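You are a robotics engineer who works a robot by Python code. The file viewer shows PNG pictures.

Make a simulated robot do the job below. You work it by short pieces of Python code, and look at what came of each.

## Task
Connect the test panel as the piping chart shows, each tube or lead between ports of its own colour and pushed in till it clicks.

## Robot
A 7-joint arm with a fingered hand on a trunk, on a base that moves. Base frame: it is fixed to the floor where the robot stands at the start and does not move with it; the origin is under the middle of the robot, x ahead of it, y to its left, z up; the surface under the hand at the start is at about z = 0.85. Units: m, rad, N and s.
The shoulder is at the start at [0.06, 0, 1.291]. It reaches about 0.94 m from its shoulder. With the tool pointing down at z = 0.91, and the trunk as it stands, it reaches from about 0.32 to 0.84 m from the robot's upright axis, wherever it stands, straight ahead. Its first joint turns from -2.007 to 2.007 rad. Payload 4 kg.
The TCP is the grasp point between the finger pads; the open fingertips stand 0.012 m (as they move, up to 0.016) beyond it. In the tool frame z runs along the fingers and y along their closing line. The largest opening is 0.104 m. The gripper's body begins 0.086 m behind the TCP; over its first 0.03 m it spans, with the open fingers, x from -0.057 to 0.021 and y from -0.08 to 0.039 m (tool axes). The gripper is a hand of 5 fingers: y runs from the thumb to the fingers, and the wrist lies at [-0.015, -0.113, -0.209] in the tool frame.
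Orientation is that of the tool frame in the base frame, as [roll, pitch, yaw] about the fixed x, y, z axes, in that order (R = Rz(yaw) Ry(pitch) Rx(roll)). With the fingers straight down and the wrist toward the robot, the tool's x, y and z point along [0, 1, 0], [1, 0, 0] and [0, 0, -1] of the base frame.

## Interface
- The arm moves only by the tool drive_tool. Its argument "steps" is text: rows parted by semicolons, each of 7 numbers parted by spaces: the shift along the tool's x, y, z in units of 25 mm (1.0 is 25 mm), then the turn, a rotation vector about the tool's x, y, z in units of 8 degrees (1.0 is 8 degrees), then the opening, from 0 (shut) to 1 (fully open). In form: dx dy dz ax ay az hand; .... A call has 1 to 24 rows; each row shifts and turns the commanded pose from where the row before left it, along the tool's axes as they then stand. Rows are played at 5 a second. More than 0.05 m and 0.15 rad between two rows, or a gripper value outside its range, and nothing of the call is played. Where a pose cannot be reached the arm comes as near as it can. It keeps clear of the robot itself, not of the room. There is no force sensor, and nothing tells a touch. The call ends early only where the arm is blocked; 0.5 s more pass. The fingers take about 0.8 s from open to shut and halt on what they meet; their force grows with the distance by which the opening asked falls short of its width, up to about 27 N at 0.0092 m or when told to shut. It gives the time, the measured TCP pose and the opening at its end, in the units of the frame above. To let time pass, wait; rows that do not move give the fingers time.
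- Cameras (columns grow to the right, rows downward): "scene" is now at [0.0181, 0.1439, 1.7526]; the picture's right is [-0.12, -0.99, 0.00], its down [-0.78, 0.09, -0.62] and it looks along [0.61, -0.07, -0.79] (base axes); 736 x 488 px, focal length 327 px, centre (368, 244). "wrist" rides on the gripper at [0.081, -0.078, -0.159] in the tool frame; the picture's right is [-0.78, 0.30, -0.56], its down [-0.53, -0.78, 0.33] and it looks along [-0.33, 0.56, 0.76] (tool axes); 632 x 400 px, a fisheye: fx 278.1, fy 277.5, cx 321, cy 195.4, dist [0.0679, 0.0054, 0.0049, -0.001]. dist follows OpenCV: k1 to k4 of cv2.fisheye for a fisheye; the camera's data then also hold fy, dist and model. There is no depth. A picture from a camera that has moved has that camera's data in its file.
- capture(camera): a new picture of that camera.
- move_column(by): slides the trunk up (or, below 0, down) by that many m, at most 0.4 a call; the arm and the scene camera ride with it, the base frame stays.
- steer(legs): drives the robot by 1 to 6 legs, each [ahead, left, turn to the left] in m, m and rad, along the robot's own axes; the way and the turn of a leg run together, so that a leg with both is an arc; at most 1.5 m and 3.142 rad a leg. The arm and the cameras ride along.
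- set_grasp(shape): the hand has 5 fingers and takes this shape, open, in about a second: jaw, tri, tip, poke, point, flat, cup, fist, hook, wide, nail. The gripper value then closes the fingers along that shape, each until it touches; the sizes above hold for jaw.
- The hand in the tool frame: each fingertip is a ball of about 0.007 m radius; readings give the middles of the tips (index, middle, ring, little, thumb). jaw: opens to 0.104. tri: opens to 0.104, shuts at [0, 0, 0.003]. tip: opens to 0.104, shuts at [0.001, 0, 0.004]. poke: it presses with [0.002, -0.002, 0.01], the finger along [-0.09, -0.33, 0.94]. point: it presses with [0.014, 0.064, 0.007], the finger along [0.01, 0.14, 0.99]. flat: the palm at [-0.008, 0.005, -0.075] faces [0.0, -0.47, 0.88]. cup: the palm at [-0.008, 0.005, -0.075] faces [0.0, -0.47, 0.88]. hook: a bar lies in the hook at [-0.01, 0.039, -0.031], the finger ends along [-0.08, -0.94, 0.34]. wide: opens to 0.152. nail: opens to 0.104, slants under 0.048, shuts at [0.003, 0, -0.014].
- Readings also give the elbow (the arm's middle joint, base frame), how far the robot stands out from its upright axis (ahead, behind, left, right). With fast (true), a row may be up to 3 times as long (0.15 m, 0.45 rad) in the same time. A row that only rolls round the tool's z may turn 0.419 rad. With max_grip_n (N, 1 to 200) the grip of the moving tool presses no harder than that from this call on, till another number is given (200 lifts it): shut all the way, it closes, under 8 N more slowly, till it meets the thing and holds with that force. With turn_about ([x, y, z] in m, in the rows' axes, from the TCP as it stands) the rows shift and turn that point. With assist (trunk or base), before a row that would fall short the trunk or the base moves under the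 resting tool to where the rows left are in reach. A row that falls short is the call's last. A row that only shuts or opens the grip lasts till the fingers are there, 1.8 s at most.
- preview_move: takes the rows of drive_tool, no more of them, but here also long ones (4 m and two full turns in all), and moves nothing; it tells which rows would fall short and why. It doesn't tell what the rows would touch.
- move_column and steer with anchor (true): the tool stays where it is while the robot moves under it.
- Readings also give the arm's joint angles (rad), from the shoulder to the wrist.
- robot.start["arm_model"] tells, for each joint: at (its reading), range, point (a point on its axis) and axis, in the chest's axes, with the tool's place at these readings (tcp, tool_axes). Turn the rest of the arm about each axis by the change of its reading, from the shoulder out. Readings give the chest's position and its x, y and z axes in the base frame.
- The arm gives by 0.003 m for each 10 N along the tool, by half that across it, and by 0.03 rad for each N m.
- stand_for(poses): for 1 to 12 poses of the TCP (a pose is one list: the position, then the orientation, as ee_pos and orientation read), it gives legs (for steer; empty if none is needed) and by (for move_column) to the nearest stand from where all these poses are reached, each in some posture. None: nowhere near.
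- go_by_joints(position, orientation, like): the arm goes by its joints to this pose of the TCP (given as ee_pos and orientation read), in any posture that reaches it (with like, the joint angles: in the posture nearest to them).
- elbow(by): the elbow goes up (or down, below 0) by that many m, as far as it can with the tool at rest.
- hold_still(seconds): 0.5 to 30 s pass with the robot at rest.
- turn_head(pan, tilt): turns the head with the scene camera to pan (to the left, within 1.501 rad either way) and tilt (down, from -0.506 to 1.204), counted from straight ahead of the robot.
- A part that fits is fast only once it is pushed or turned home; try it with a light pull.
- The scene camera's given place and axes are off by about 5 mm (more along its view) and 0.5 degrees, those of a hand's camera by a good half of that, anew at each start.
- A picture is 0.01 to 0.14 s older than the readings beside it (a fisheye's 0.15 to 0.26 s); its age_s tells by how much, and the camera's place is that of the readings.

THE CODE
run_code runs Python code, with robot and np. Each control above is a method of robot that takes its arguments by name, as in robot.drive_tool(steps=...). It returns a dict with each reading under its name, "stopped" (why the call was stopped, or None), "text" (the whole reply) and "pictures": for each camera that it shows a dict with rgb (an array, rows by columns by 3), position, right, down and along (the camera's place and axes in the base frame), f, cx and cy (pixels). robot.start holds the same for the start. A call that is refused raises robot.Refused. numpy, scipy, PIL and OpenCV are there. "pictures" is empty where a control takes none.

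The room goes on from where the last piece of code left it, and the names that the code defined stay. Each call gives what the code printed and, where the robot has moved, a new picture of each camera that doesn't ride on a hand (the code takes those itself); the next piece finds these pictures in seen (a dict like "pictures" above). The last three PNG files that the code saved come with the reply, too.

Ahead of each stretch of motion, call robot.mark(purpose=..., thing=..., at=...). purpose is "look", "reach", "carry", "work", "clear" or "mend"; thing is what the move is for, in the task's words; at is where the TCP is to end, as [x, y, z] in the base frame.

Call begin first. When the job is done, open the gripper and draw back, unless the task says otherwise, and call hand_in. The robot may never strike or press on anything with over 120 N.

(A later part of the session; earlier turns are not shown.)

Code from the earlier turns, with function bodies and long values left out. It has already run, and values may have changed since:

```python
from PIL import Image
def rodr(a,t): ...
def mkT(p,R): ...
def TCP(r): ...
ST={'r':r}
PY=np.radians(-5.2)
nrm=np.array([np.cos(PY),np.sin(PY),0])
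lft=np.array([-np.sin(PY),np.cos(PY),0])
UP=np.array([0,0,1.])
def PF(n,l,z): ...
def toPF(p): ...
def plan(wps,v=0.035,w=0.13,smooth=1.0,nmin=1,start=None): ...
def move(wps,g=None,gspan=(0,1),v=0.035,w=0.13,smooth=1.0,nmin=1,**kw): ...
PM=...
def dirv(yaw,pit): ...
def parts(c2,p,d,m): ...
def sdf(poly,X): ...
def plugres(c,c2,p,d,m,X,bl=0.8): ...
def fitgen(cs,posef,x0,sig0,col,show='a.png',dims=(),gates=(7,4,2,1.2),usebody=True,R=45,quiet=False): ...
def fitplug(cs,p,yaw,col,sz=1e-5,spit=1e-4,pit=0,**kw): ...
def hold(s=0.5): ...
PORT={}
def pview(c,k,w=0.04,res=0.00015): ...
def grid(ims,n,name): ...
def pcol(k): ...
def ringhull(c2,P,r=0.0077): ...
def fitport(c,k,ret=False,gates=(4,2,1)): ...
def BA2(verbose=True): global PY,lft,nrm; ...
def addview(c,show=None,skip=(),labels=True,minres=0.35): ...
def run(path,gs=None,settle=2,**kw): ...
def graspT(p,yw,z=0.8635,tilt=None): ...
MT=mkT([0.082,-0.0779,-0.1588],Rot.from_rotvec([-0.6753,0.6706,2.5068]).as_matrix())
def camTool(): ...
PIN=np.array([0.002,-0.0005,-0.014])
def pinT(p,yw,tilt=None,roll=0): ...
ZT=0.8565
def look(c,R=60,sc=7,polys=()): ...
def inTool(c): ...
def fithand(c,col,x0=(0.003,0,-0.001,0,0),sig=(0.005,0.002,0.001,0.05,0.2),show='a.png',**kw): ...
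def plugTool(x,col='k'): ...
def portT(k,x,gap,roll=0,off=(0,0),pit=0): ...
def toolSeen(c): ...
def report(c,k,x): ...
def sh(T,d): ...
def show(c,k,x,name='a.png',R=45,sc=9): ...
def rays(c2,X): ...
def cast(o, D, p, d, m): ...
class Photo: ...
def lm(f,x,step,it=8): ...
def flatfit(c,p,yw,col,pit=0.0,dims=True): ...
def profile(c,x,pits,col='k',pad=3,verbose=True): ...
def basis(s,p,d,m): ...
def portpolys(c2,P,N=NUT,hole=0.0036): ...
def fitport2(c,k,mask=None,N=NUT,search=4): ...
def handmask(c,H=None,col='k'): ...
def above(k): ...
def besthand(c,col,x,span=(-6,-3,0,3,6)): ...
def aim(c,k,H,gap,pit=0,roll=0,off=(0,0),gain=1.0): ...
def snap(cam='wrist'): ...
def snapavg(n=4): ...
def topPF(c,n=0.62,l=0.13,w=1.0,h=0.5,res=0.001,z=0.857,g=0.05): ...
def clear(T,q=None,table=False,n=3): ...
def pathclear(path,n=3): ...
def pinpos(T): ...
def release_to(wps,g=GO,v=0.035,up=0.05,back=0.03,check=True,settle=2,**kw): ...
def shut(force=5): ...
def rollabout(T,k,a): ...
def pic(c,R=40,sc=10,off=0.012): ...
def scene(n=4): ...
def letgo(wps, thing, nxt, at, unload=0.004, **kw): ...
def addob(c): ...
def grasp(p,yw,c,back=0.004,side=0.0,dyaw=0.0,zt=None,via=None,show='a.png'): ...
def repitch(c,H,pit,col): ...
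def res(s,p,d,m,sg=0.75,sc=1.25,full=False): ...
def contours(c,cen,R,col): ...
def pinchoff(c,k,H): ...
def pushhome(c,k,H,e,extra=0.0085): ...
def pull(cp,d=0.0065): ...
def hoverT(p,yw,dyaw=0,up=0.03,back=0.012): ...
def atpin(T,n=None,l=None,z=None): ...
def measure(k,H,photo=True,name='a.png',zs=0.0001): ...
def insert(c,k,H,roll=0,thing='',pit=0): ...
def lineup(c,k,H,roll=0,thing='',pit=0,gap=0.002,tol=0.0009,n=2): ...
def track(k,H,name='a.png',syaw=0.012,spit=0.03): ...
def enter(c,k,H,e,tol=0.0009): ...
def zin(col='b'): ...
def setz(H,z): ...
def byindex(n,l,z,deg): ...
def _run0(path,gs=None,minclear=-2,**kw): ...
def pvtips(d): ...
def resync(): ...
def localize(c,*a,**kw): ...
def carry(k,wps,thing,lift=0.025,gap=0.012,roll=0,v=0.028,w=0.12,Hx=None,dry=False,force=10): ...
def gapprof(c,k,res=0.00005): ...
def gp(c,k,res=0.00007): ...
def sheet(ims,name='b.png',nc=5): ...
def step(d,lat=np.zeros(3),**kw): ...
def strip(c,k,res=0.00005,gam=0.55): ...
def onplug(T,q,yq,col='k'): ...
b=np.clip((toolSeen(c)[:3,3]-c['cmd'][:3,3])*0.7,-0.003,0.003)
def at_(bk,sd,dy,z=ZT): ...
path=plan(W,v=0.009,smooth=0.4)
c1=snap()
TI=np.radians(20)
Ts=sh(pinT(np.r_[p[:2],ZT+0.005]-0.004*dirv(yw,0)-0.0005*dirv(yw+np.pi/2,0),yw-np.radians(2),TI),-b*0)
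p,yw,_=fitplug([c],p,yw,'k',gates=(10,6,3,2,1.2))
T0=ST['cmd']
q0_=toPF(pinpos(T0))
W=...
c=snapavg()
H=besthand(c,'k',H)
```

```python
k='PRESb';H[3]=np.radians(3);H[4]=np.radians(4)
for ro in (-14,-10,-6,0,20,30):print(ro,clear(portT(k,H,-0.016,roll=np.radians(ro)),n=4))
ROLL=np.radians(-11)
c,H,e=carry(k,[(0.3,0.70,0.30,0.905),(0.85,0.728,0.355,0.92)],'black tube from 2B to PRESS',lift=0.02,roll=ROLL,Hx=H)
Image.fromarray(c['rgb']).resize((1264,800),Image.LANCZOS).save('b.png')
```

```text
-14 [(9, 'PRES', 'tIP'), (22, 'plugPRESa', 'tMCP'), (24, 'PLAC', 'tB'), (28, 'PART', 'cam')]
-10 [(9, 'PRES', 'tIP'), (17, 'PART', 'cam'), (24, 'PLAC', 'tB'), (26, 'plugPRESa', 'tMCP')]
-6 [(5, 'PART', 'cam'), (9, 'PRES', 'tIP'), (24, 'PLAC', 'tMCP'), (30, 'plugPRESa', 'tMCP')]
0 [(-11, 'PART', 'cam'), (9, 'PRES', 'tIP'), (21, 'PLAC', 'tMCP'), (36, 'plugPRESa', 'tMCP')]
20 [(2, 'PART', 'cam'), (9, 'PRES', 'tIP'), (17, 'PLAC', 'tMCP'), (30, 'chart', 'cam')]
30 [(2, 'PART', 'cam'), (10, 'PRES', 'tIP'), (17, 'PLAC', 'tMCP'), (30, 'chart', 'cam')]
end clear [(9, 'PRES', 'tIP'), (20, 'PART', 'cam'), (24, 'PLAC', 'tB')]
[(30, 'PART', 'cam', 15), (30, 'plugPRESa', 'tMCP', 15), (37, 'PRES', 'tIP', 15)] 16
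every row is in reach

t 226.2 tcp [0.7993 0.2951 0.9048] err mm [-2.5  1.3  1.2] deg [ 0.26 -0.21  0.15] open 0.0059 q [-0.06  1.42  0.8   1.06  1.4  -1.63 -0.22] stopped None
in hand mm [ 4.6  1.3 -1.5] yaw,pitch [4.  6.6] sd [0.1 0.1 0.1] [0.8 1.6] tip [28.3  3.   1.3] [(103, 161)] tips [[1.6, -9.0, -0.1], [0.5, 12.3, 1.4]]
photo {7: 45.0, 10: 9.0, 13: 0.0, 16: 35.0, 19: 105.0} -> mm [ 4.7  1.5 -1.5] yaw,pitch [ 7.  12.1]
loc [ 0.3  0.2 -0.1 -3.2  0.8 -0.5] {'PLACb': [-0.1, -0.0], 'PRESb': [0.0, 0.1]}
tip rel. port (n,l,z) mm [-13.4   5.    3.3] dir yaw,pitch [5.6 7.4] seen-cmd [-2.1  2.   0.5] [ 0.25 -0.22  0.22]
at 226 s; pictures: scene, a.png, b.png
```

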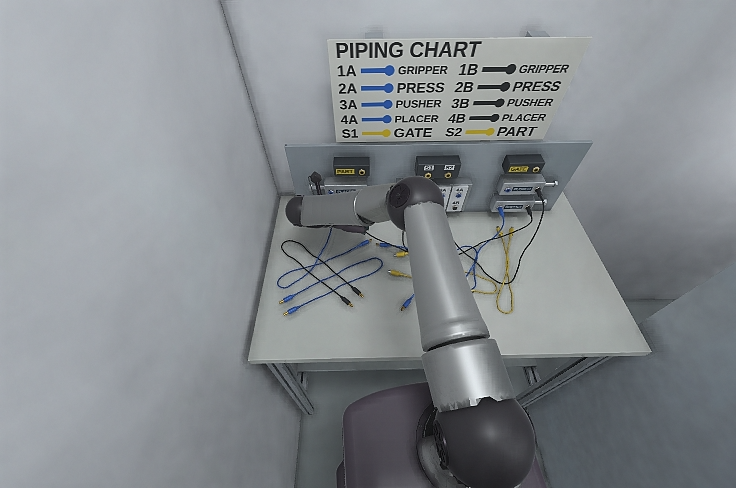

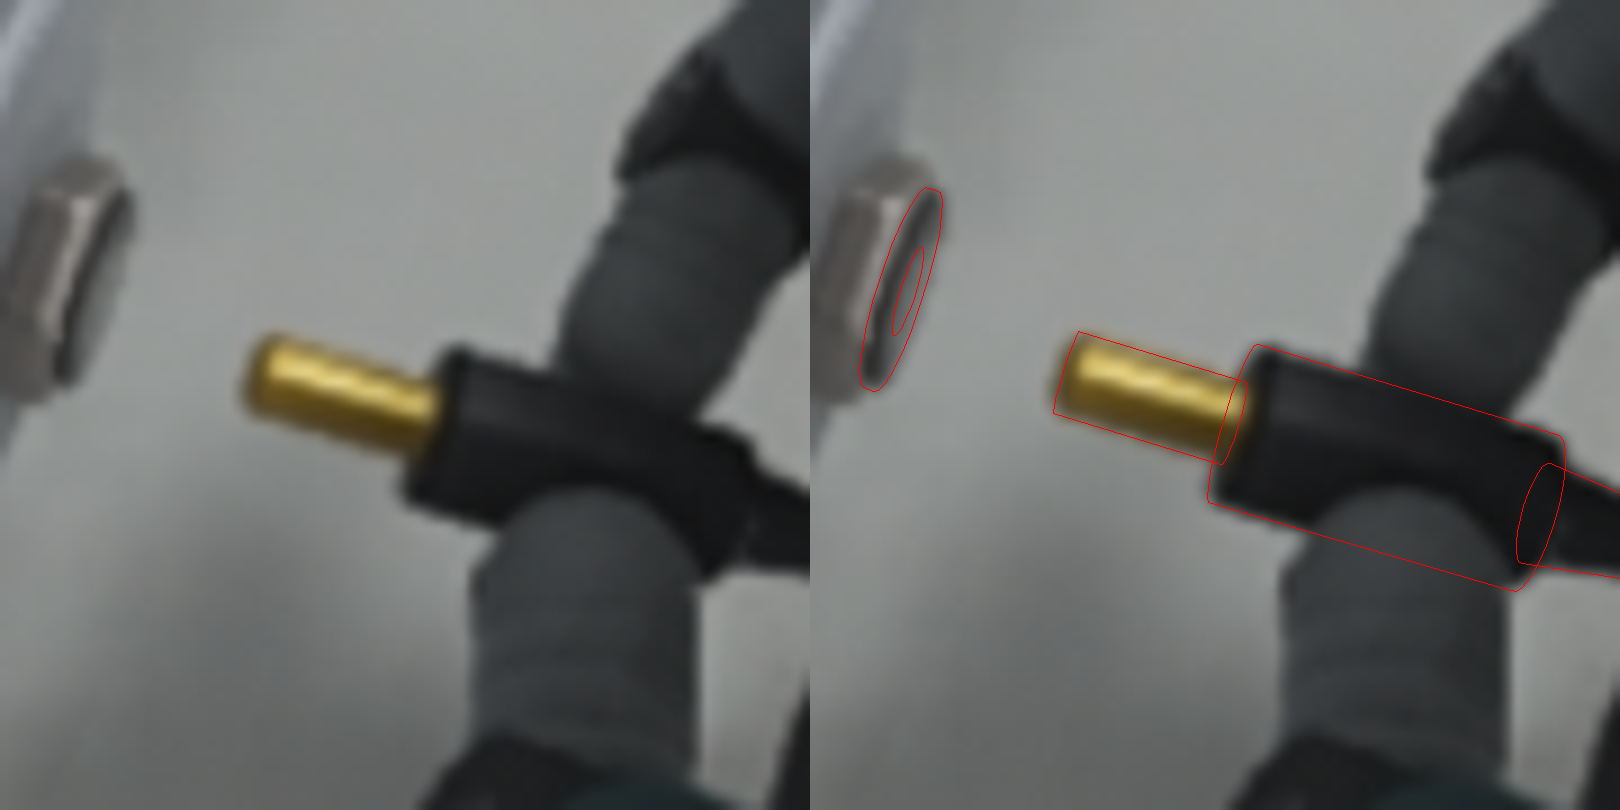

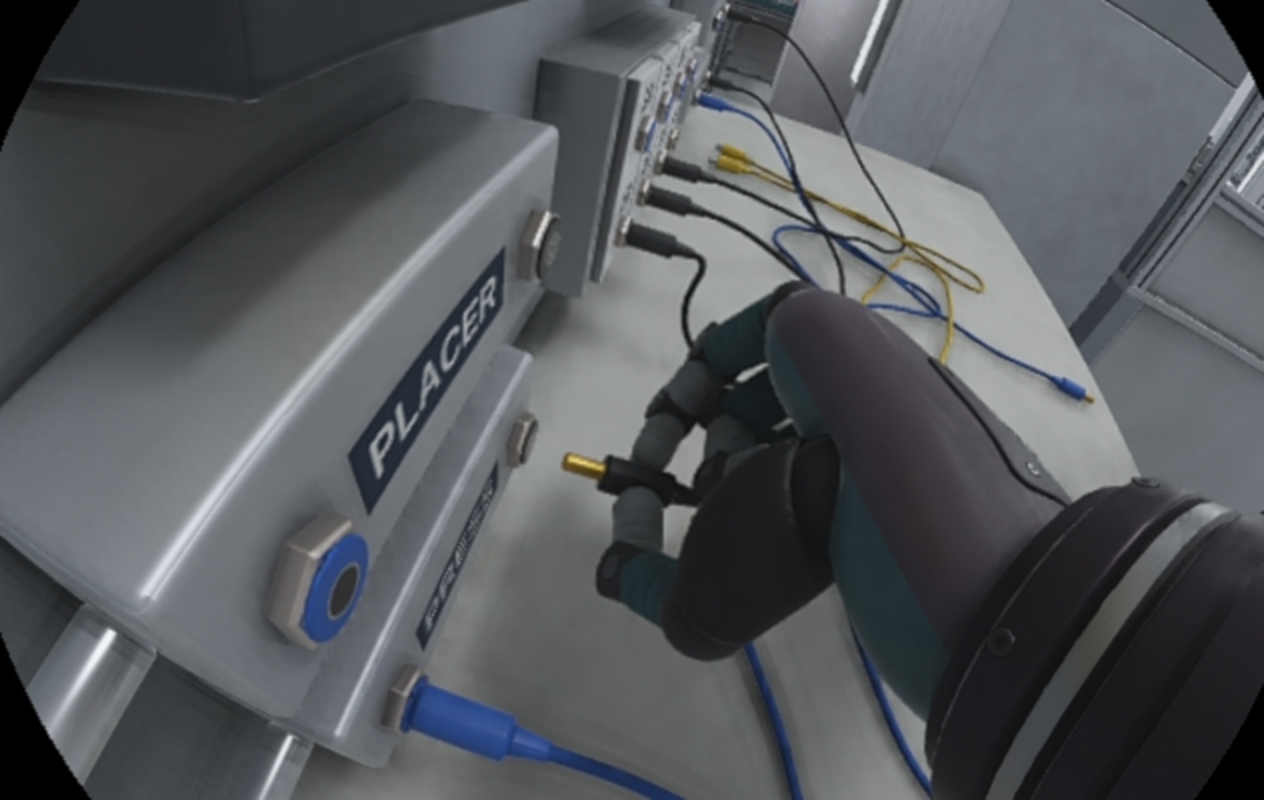

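```python
H[4]=np.radians(11);H[3]=np.radians(6.5)
for pt in (0,3,5):
    T=portT(k,H,0.002,roll=ROLL,pit=np.radians(pt));print(pt,toPF((T@MT)[:3,3]),clear(portT(k,H,-0.016,roll=ROLL,pit=np.radians(pt))))
PIT=np.radians(3)
c,H,e=lineup(c,k,H,ROLL,'black tube to PRESS',pit=PIT,gap=0.002)
```

```text
0 [0.8155 0.4711 1.061 ] [(7, 'PRES', 'tIP'), (15, 'PLAC', 'tB'), (17, 'board', 'cam')]
3 [0.8078 0.4711 1.0613] [(7, 'PRES', 'tIP'), (18, 'PART', 'cam'), (18, 'PLAC', 'tB')]
5 [0.8027 0.4711 1.0612] [(7, 'PRES', 'tIP'), (18, 'PART', 'cam'), (20, 'PLAC', 'tB')]
clear [(7, 'PRES', 'tIP'), (18, 'PART', 'cam'), (18, 'PLAC', 'tB')]
t 227.4 tcp [0.8079 0.2922 0.9022] err mm [-1.6  1.9  0.1] deg [ 0.04  0.14 -0.06] open 0.0059 q [-0.1   1.47  0.81  0.88  1.46 -1.69 -0.32] stopped None
in hand mm [ 4.5  1.3 -1.5] yaw,pitch [ 6.4 11.9] sd [0.1 0.1 0.1] [0.8 1.6] tip [27.7  3.9  3.5] [(102, 160)] tips [[1.6, -9.0, -0.1], [0.5, 12.3, 1.4]]
photo {6: 69.0, 9: 39.0, 12: 0.0, 15: 26.0, 18: 85.0} -> mm [ 4.6  1.4 -1.5] yaw,pitch [ 7.3 12.2]
loc [ 0.4  1.   0.3 -0.5  1.5  1.1] {'PLACb': [0.4, 0.3], 'PRESb': [-0.1, -0.1]}
tip rel. port (n,l,z) mm [-4.   0.2 -0.6] dir yaw,pitch [0.9 4. ] seen-cmd [-1.9  1.9 -0.4] [ 0.1   0.04 -0.03]
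at 227 s; pictures: scene, a.png
```

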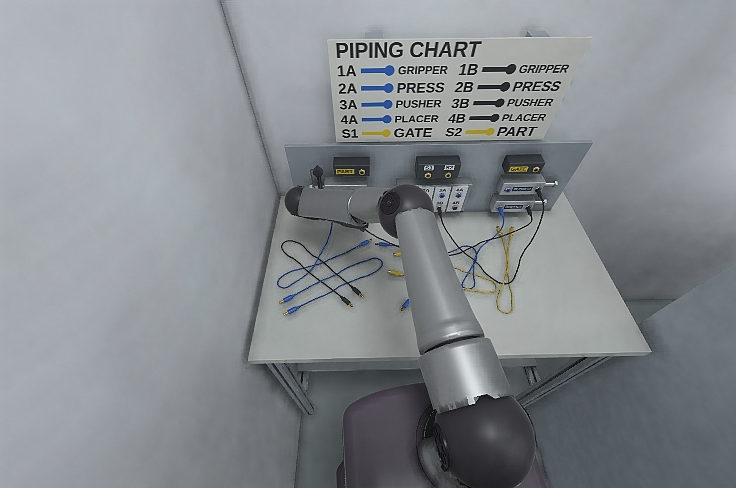

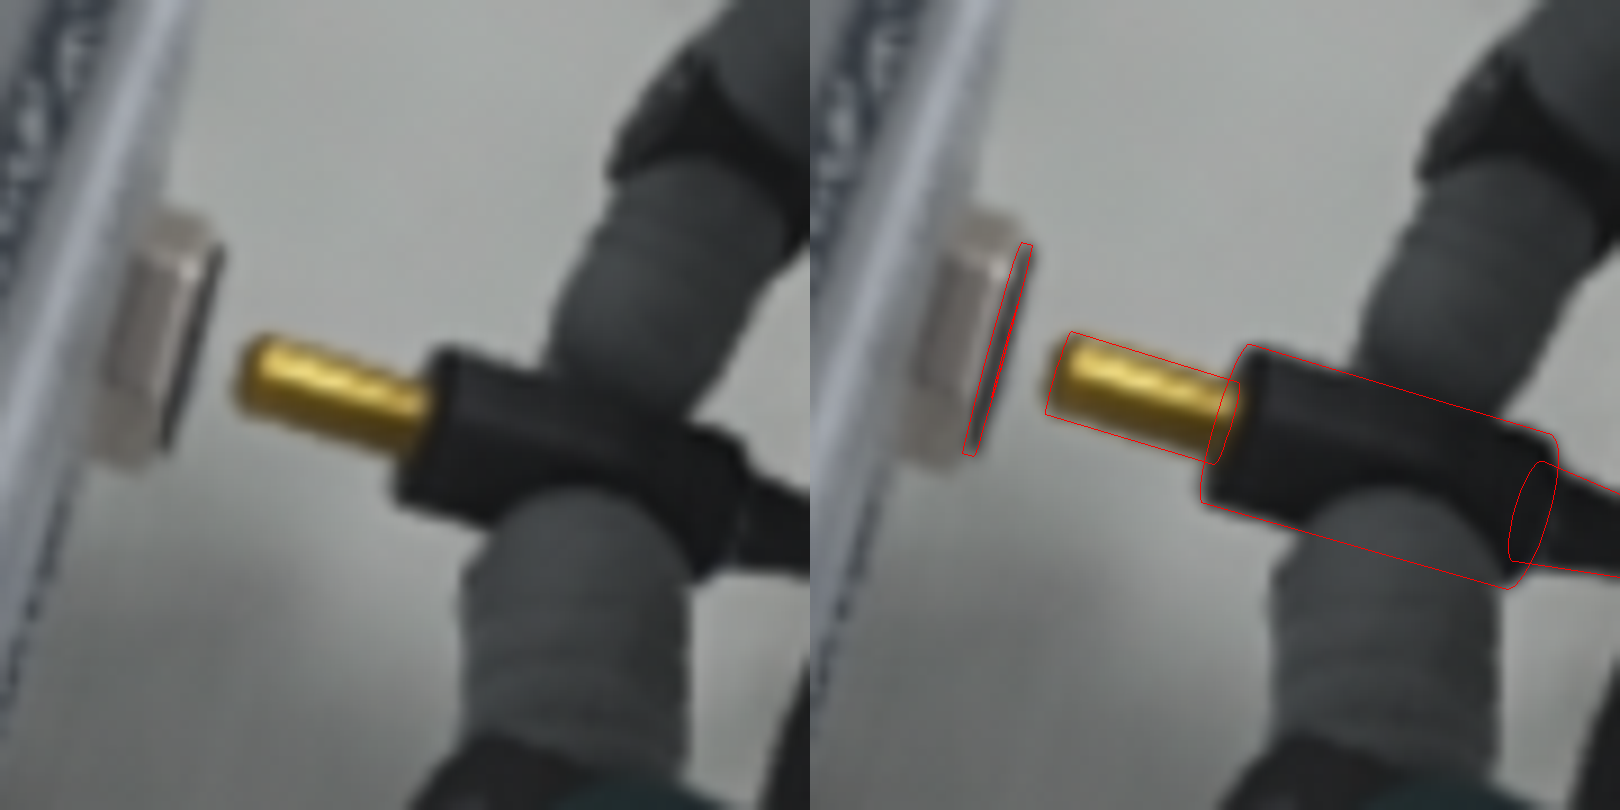

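```python
H=setz(H,-0.0010);e=report(c,k,H)
c,H2,e,ok=enter(c,k,H,e);print(ok)
```

```text
tip rel. port (n,l,z) mm [-4.   0.5 -0.1] dir yaw,pitch [0.9 4. ] seen-cmd [-1.9  1.9 -0.4] [ 0.1   0.04 -0.03]
t 229.4 tcp [0.8151 0.2916 0.9023] err mm [-1.8  2.2  0.1] deg [0.13 0.02 0.04] open 0.0058 q [-0.12  1.48  0.8   0.84  1.45 -1.68 -0.35] stopped None
in hand mm [ 3.7  1.5 -1. ] yaw,pitch [ 6.5 12.2] sd [0.1 0.1 0.1] [0.3 0.2] tip [26.9  4.2  4. ] [(72, 147)] tips [[1.3, -9.3, -0.6], [-0.2, 12.2, 0.6]]
loc [-0.1 -0.2  0.6 -1.5  0.5 -0.2] {'PRESb': [0.0, 0.0]}
tip rel. port (n,l,z) mm [2.2 0.5 1. ] dir yaw,pitch [0.2 4.1] seen-cmd [-2.4  2.4  0.5] [0.06 0.01 0.05]
True
at 229 s; pictures: scene, b.png
```

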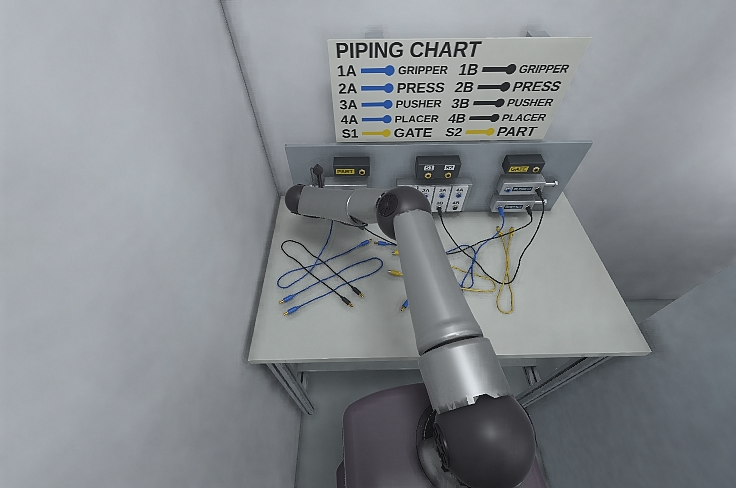

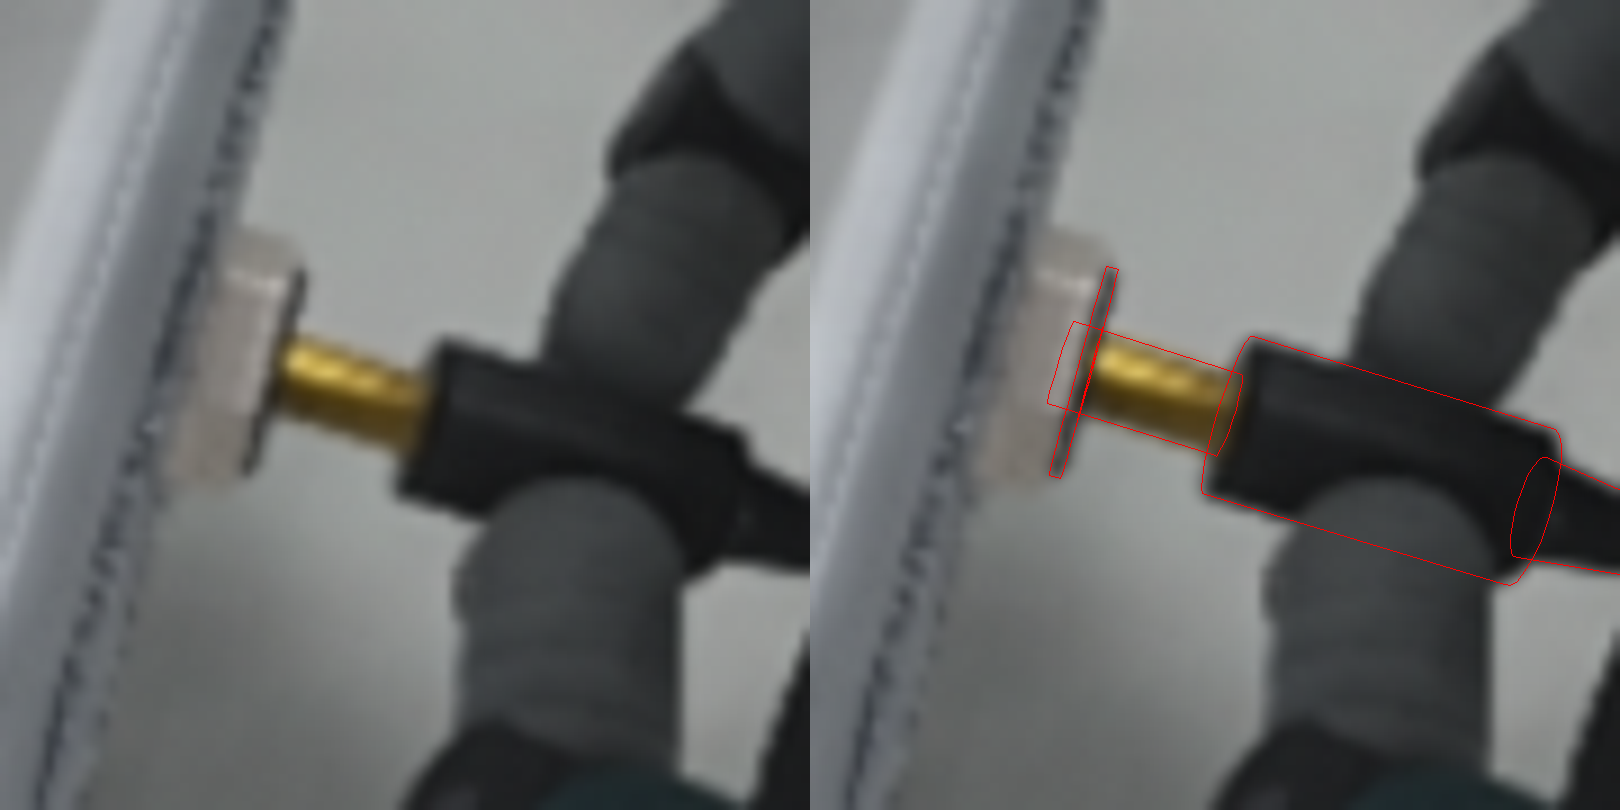

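```python
def pushhome(c,k,H,e,extra=0.009,ez=0.5):
    o=pinchoff(c,k,H);o[2]-=ez*e[2];o[1]-=0.5*e[1];o=np.clip(o,-0.002,0.002);L=PM['y' if pcol(k)=='y' else 't']['lt']-e[0]+extra;print('pinch off',np.round(o*1000,1),'push',L)
    lat=-(o[1]*lft+o[2]*UP)*0.85
    run([sh(ST['cmd'],lat*0.5)]*2+plan([sh(ST['cmd'],0.004*nrm+lat),sh(ST['cmd'],L*nrm+lat)],v=0.003,smooth=0.3,start=sh(ST['cmd'],lat*0.5)),max_grip_n=200)
    c=snapavg();pic(c).save('a.png');return c
def check(cp,c,k):
    for v in(cp,c):localize(v,H2,pcol(k),only=[k],verbose=False)
    sheet([strip(cp,k),strip(c,k)],'b.png',2)
cp=pushhome(c,k,H2,e); c=pull(cp);check(cp,c,k)
```

```text
pinch off [-2.   0.1 -1.5] push 0.01918058439236422
t 232.1 tcp [0.8286 0.2919 0.903 ] err mm [-7.4  4.3 -0.4] deg [ 0.09  0.14 -0.04] open 0.0049 q [-0.14  1.52  0.8   0.74  1.45 -1.67 -0.41] stopped None
t 233.8 tcp [0.8224 0.2909 0.9034] err mm [ 0.6  2.  -0. ] deg [ 0.07 -0.04  0.25] open 0.0033 q [-0.12  1.49  0.8   0.81  1.45 -1.68 -0.37] stopped None
push lag 7.7, pull lag 0.4, hand moved -6.1
at 234 s; pictures: scene, a.png, b.png
```

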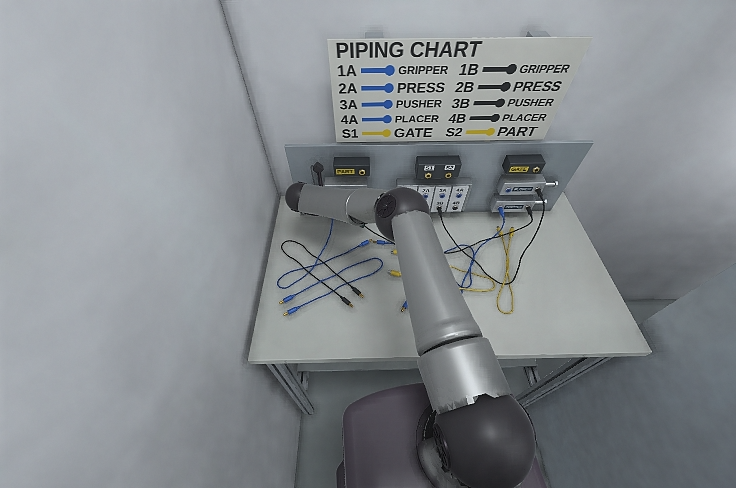

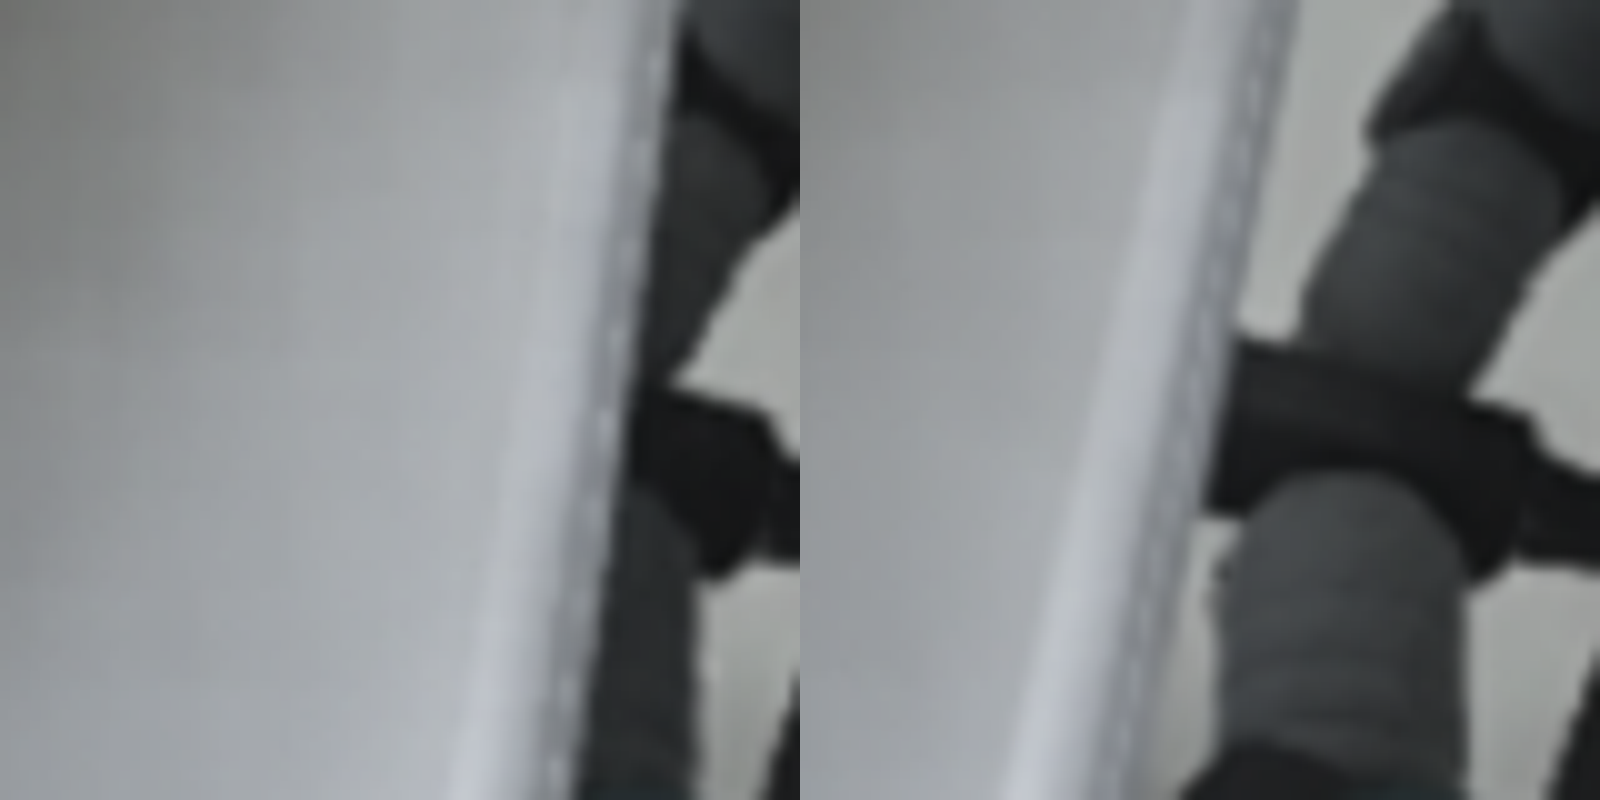

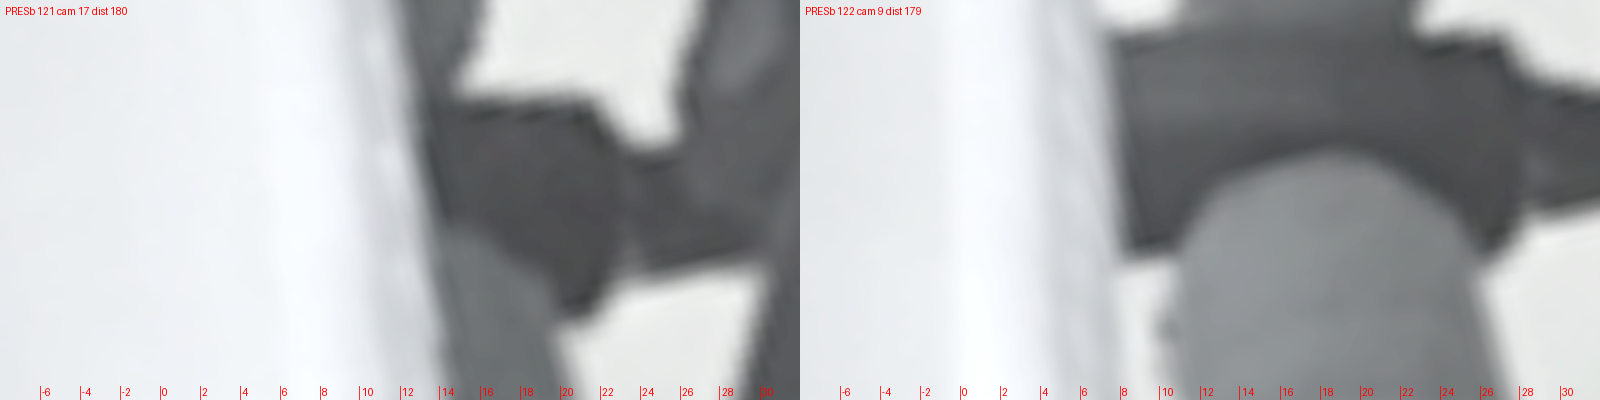

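```python
robot.mark(purpose='mend',thing='black tube to PRESS',at=sh(ST['cmd'],0.008*nrm)[:3,3].tolist())
def twist(T,a):
    P=pinpos(T);R=T[:3,:3]@rodr([0,1,0],a);return mkT(P-R@PIN,R)
T1=sh(ST['cmd'],0.002*nrm)
cands=[twist(T1,s*np.radians(8)) for s in (1,-1)];T2=min(cands,key=lambda T:toPF((T@MT)[:3,3])[0]);print(toPF((T2@MT)[:3,3]),clear(T2))
run([T1]+plan([T2],w=0.06,start=T1),max_grip_n=6)
c=snapavg();localize(c,H2,'k',only=[k]);seq=[c];T00=ST['cmd'].copy()
x=fithand(c,'k',x0=np.r_[H2[:2],-0.0015,np.radians(5),0],sig=(0.005,0.003,0.0001,0.2,0.003),show=None,gates=(6,3,2,1.2));x=besthand(c,'k',x);e=report(c,k,x);show(c,k,x);strip(c,k).save('b.png')
```

```text
[0.7994 0.4717 1.0626] [(12, 'PRES', 'tIP'), (21, 'PART', 'cam'), (25, 'plugPRESa', 'tMCP')]
t 235.3 tcp [0.8256 0.2897 0.9052] err mm [-0.1  1.3  1.1] deg [-0.07 -0.03  0.07] open 0.0047 q [-0.11  1.47  0.76  0.91  1.38 -1.64 -0.21] stopped None
loc [ 0.8 -1.2  0.5 -0.1  2.  -0.4] {'PRESb': [0.1, 0.0]}
in hand mm [ 4.9  1.8 -1.5] yaw,pitch [ 8.1 -0. ] sd [0.1 0.1 0.1] [0.5 0.2] tip [28.6  5.1 -1.5] [(14, 128)] tips [[2.4, -9.8, 0.8], [-1.5, 13.0, 0.4]]
photo {-12: 6.0, -9: 0.0, -6: 6.0, -3: 19.0, 0: 41.0} -> mm [ 5.9  2.2 -1.5] yaw,pitch [ 2.5 -8.4]
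tip rel. port (n,l,z) mm [12.1 -2.1 -2.5] dir yaw,pitch [-6.2 -7.5] seen-cmd [-1.5  2.2  0.7] [-0.09  0.05  0.  ]
at 235 s; pictures: scene, a.png, b.png
```

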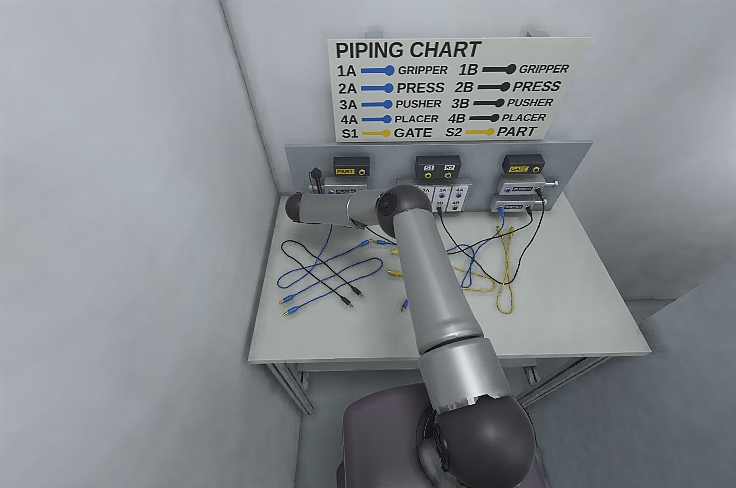

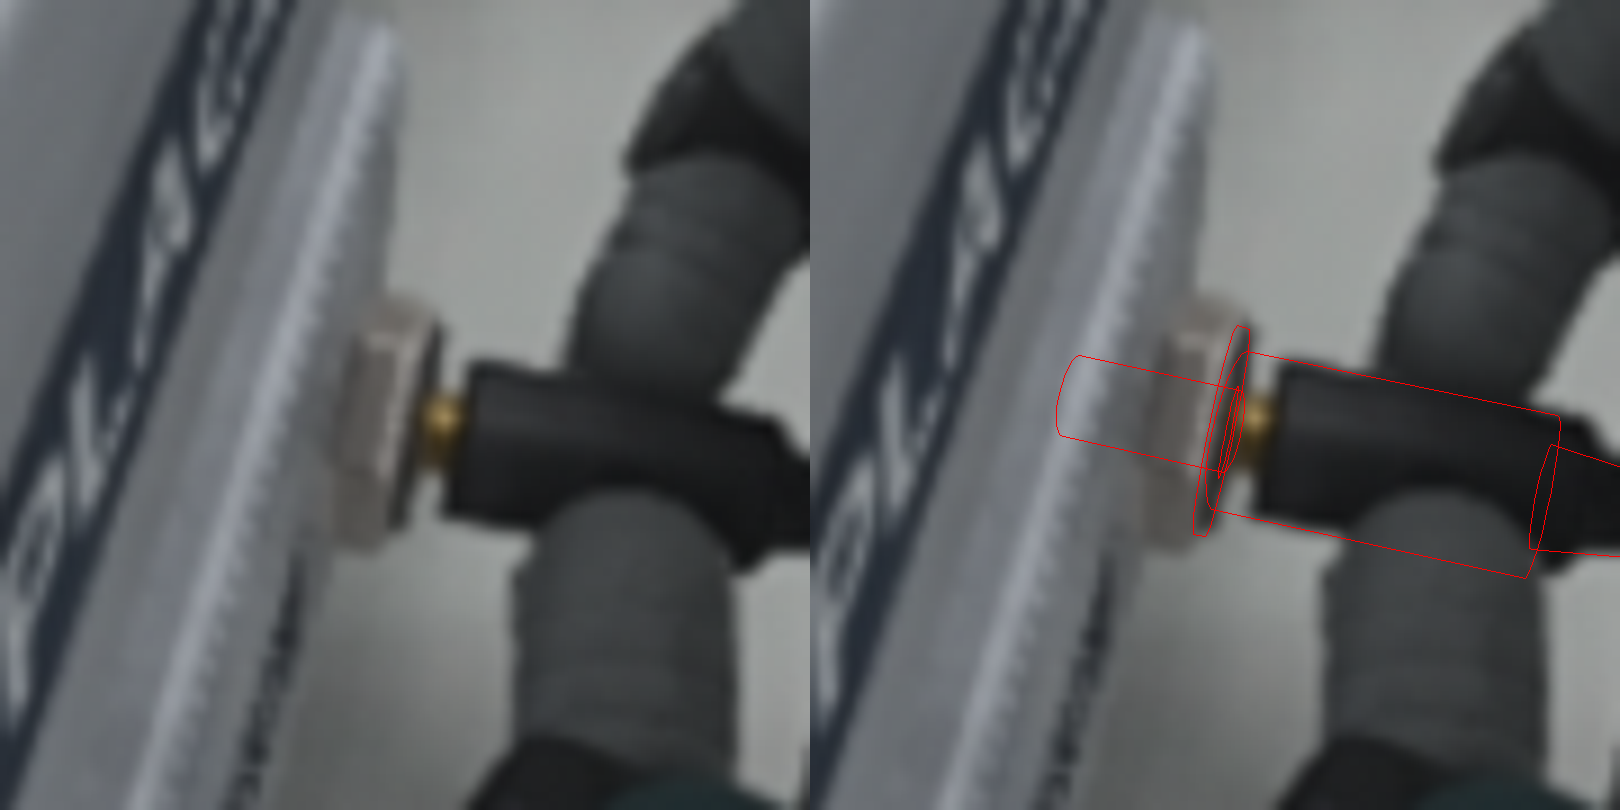

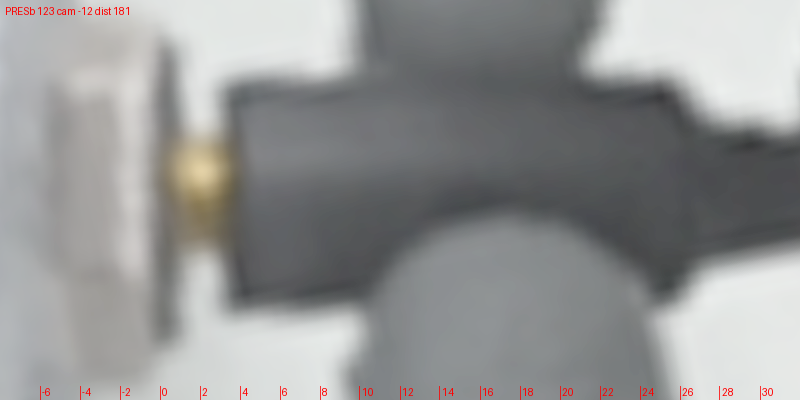

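```python
H2=np.array([0.002,0.0015,-0.0015,np.radians(8),0])
c=step(0.004,max_grip_n=200);c=step(0.003);c=step(0.004)
sheet([strip(v,k) for v in seq[-4:]],'b.png',2)
```

```text
t 236.4 tcp [0.8265 0.2902 0.904 ] err mm [-3.1  2.1 -0.1] deg [0.04 0.14 0.13] open 0.0039 q [-0.12  1.48  0.76  0.9   1.38 -1.63 -0.22] stopped None
cmd 4.0 seen-cmd [-5.4  2.5 -0.2] [[2.4, -9.8, 0.8], [-2.7, 11.2, -0.4]]
t 237.1 tcp [0.8275 0.2902 0.9032] err mm [-5.1  2.4 -0.9] deg [0.05 0.25 0.13] open 0.0033 q [-0.12  1.48  0.76  0.89  1.38 -1.63 -0.22] stopped None
cmd 7.0 seen-cmd [-7.4  2.2 -0.6] [[2.4, -9.8, 0.8], [-3.1, 10.7, 0.0]]
t 237.8 tcp [0.8295 0.291  0.9044] err mm [-7.1  3.5  0.3] deg [0.05 0.25 0.13] open 0.0033 q [-0.12  1.48  0.76  0.87  1.38 -1.63 -0.24] stopped None
cmd 11.0 seen-cmd [-7.2  3.   0.5] [[2.4, -9.8, 0.8], [-5.5, 10.9, -0.2]]
at 238 s; pictures: scene, b.png
```

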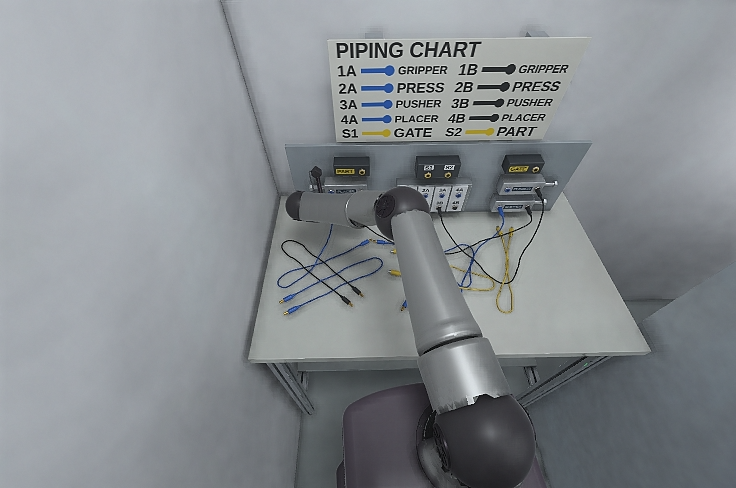

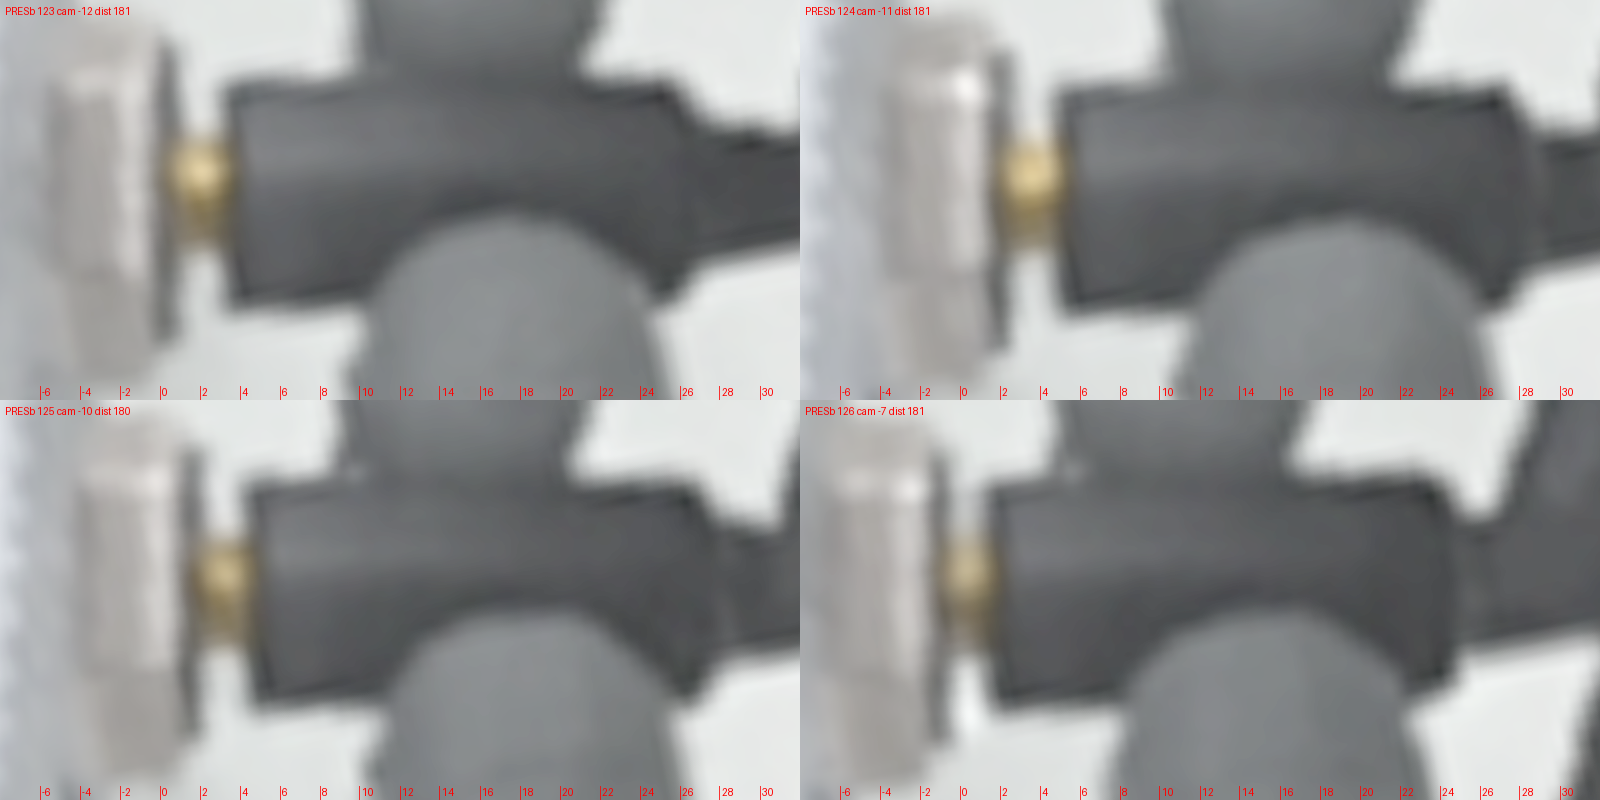

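```python
c=step(0.0,0.002*lft)
sheet([strip(v,k) for v in seq[-2:]],'b.png',2)
```

```text
t 238.5 tcp [0.8303 0.2907 0.9037] err mm [-6.5  1.2 -0.4] deg [-0.05  0.2  -0.05] open 0.0033 q [-0.13  1.49  0.76  0.86  1.38 -1.63 -0.24] stopped None
cmd 11.0 seen-cmd [-7.1  1.3  0. ] [[2.4, -9.8, 0.8], [-5.5, 10.9, -0.2]]
at 239 s; pictures: scene, b.png
```

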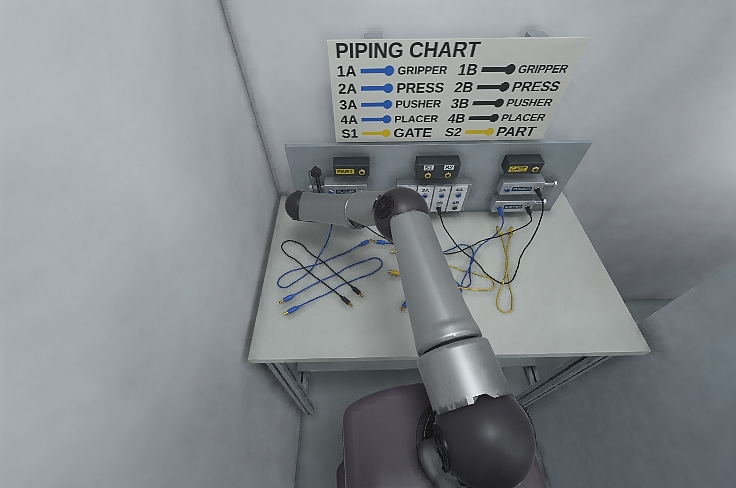

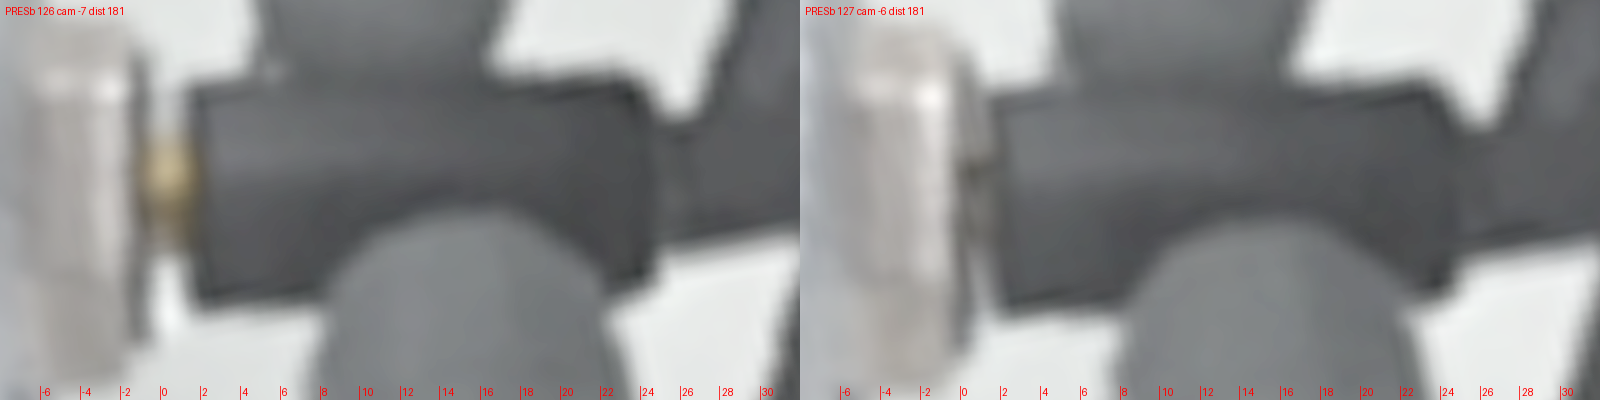

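```python
c=step(0.002,0.001*lft);c=step(-0.012,-0.002*lft);c=step(-0.002)
sheet([strip(v,k) for v in seq[-4:]],'b.png',2)
```

```text
t 239.2 tcp [0.8307 0.291  0.9036] err mm [-8.2  0.7 -0.5] deg [ 0.04  0.14 -0.22] open 0.0033 q [-0.13  1.49  0.76  0.85  1.38 -1.63 -0.24] stopped None
cmd 13.0 seen-cmd [-8.4  0.8 -0.6] [[2.4, -9.8, 0.8], [-5.5, 10.9, -0.2]]
t 240.5 tcp [0.8272 0.2909 0.9037] err mm [ 0.5  1.6 -0.4] deg [ 0.07 -0.04  0.33] open 0.0029 q [-0.12  1.47  0.76  0.9   1.38 -1.63 -0.22] stopped None
cmd 1.0 seen-cmd [ 0.   1.2 -0.7] [[1.9, -8.6, 0.7], [-1.9, 11.3, -0.7]]
t 241.2 tcp [0.8271 0.2919 0.9027] err mm [ 2.4  2.4 -1.4] deg [-0.02  0.03  0.27] open 0.0028 q [-0.12  1.47  0.76  0.91  1.38 -1.64 -0.21] stopped None
cmd -1.0 seen-cmd [ 0.7  1.6 -0.8] [[1.9, -8.6, 0.7], [-0.6, 12.0, 0.3]]
at 241 s; pictures: scene, b.png
```

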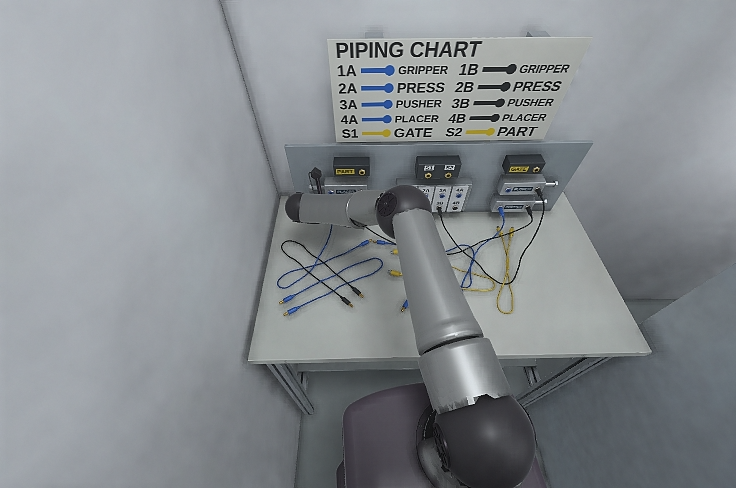

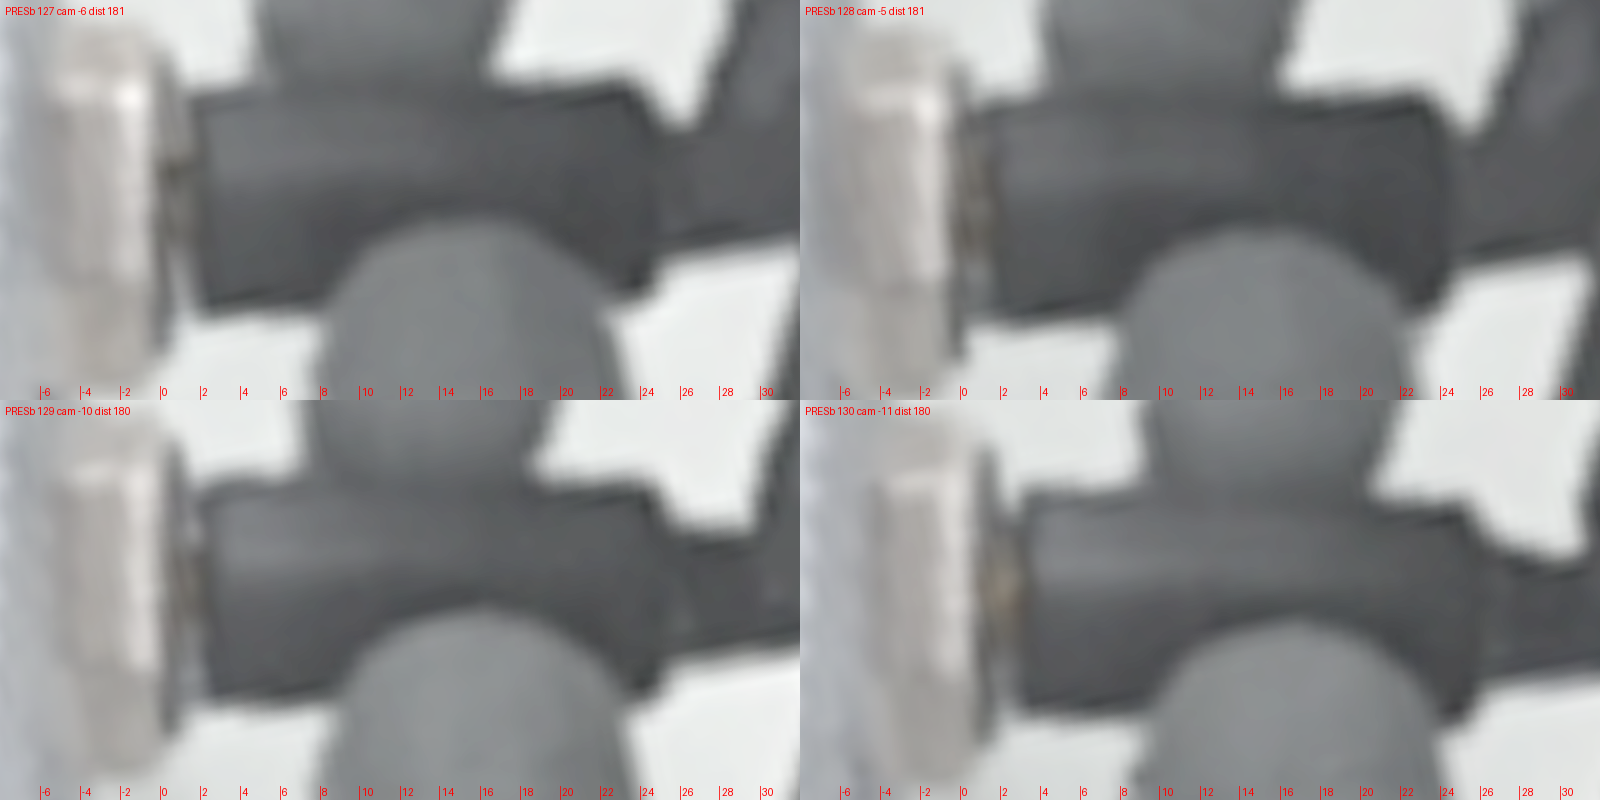

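```python
c=step(-0.002)
sheet([strip(v,k) for v in seq[-2:]],'b.png',2)
```

```text
t 241.9 tcp [0.826  0.2904 0.9035] err mm [ 3.2  0.7 -0.6] deg [-0.01  0.08  0.21] open 0.0024 q [-0.11  1.47  0.76  0.92  1.38 -1.64 -0.2 ] stopped None
cmd -3.0 seen-cmd [ 2.6  1.7 -0.4] [[1.9, -8.6, 0.7], [-0.6, 12.0, 0.3]]
at 242 s; pictures: scene, b.png
```

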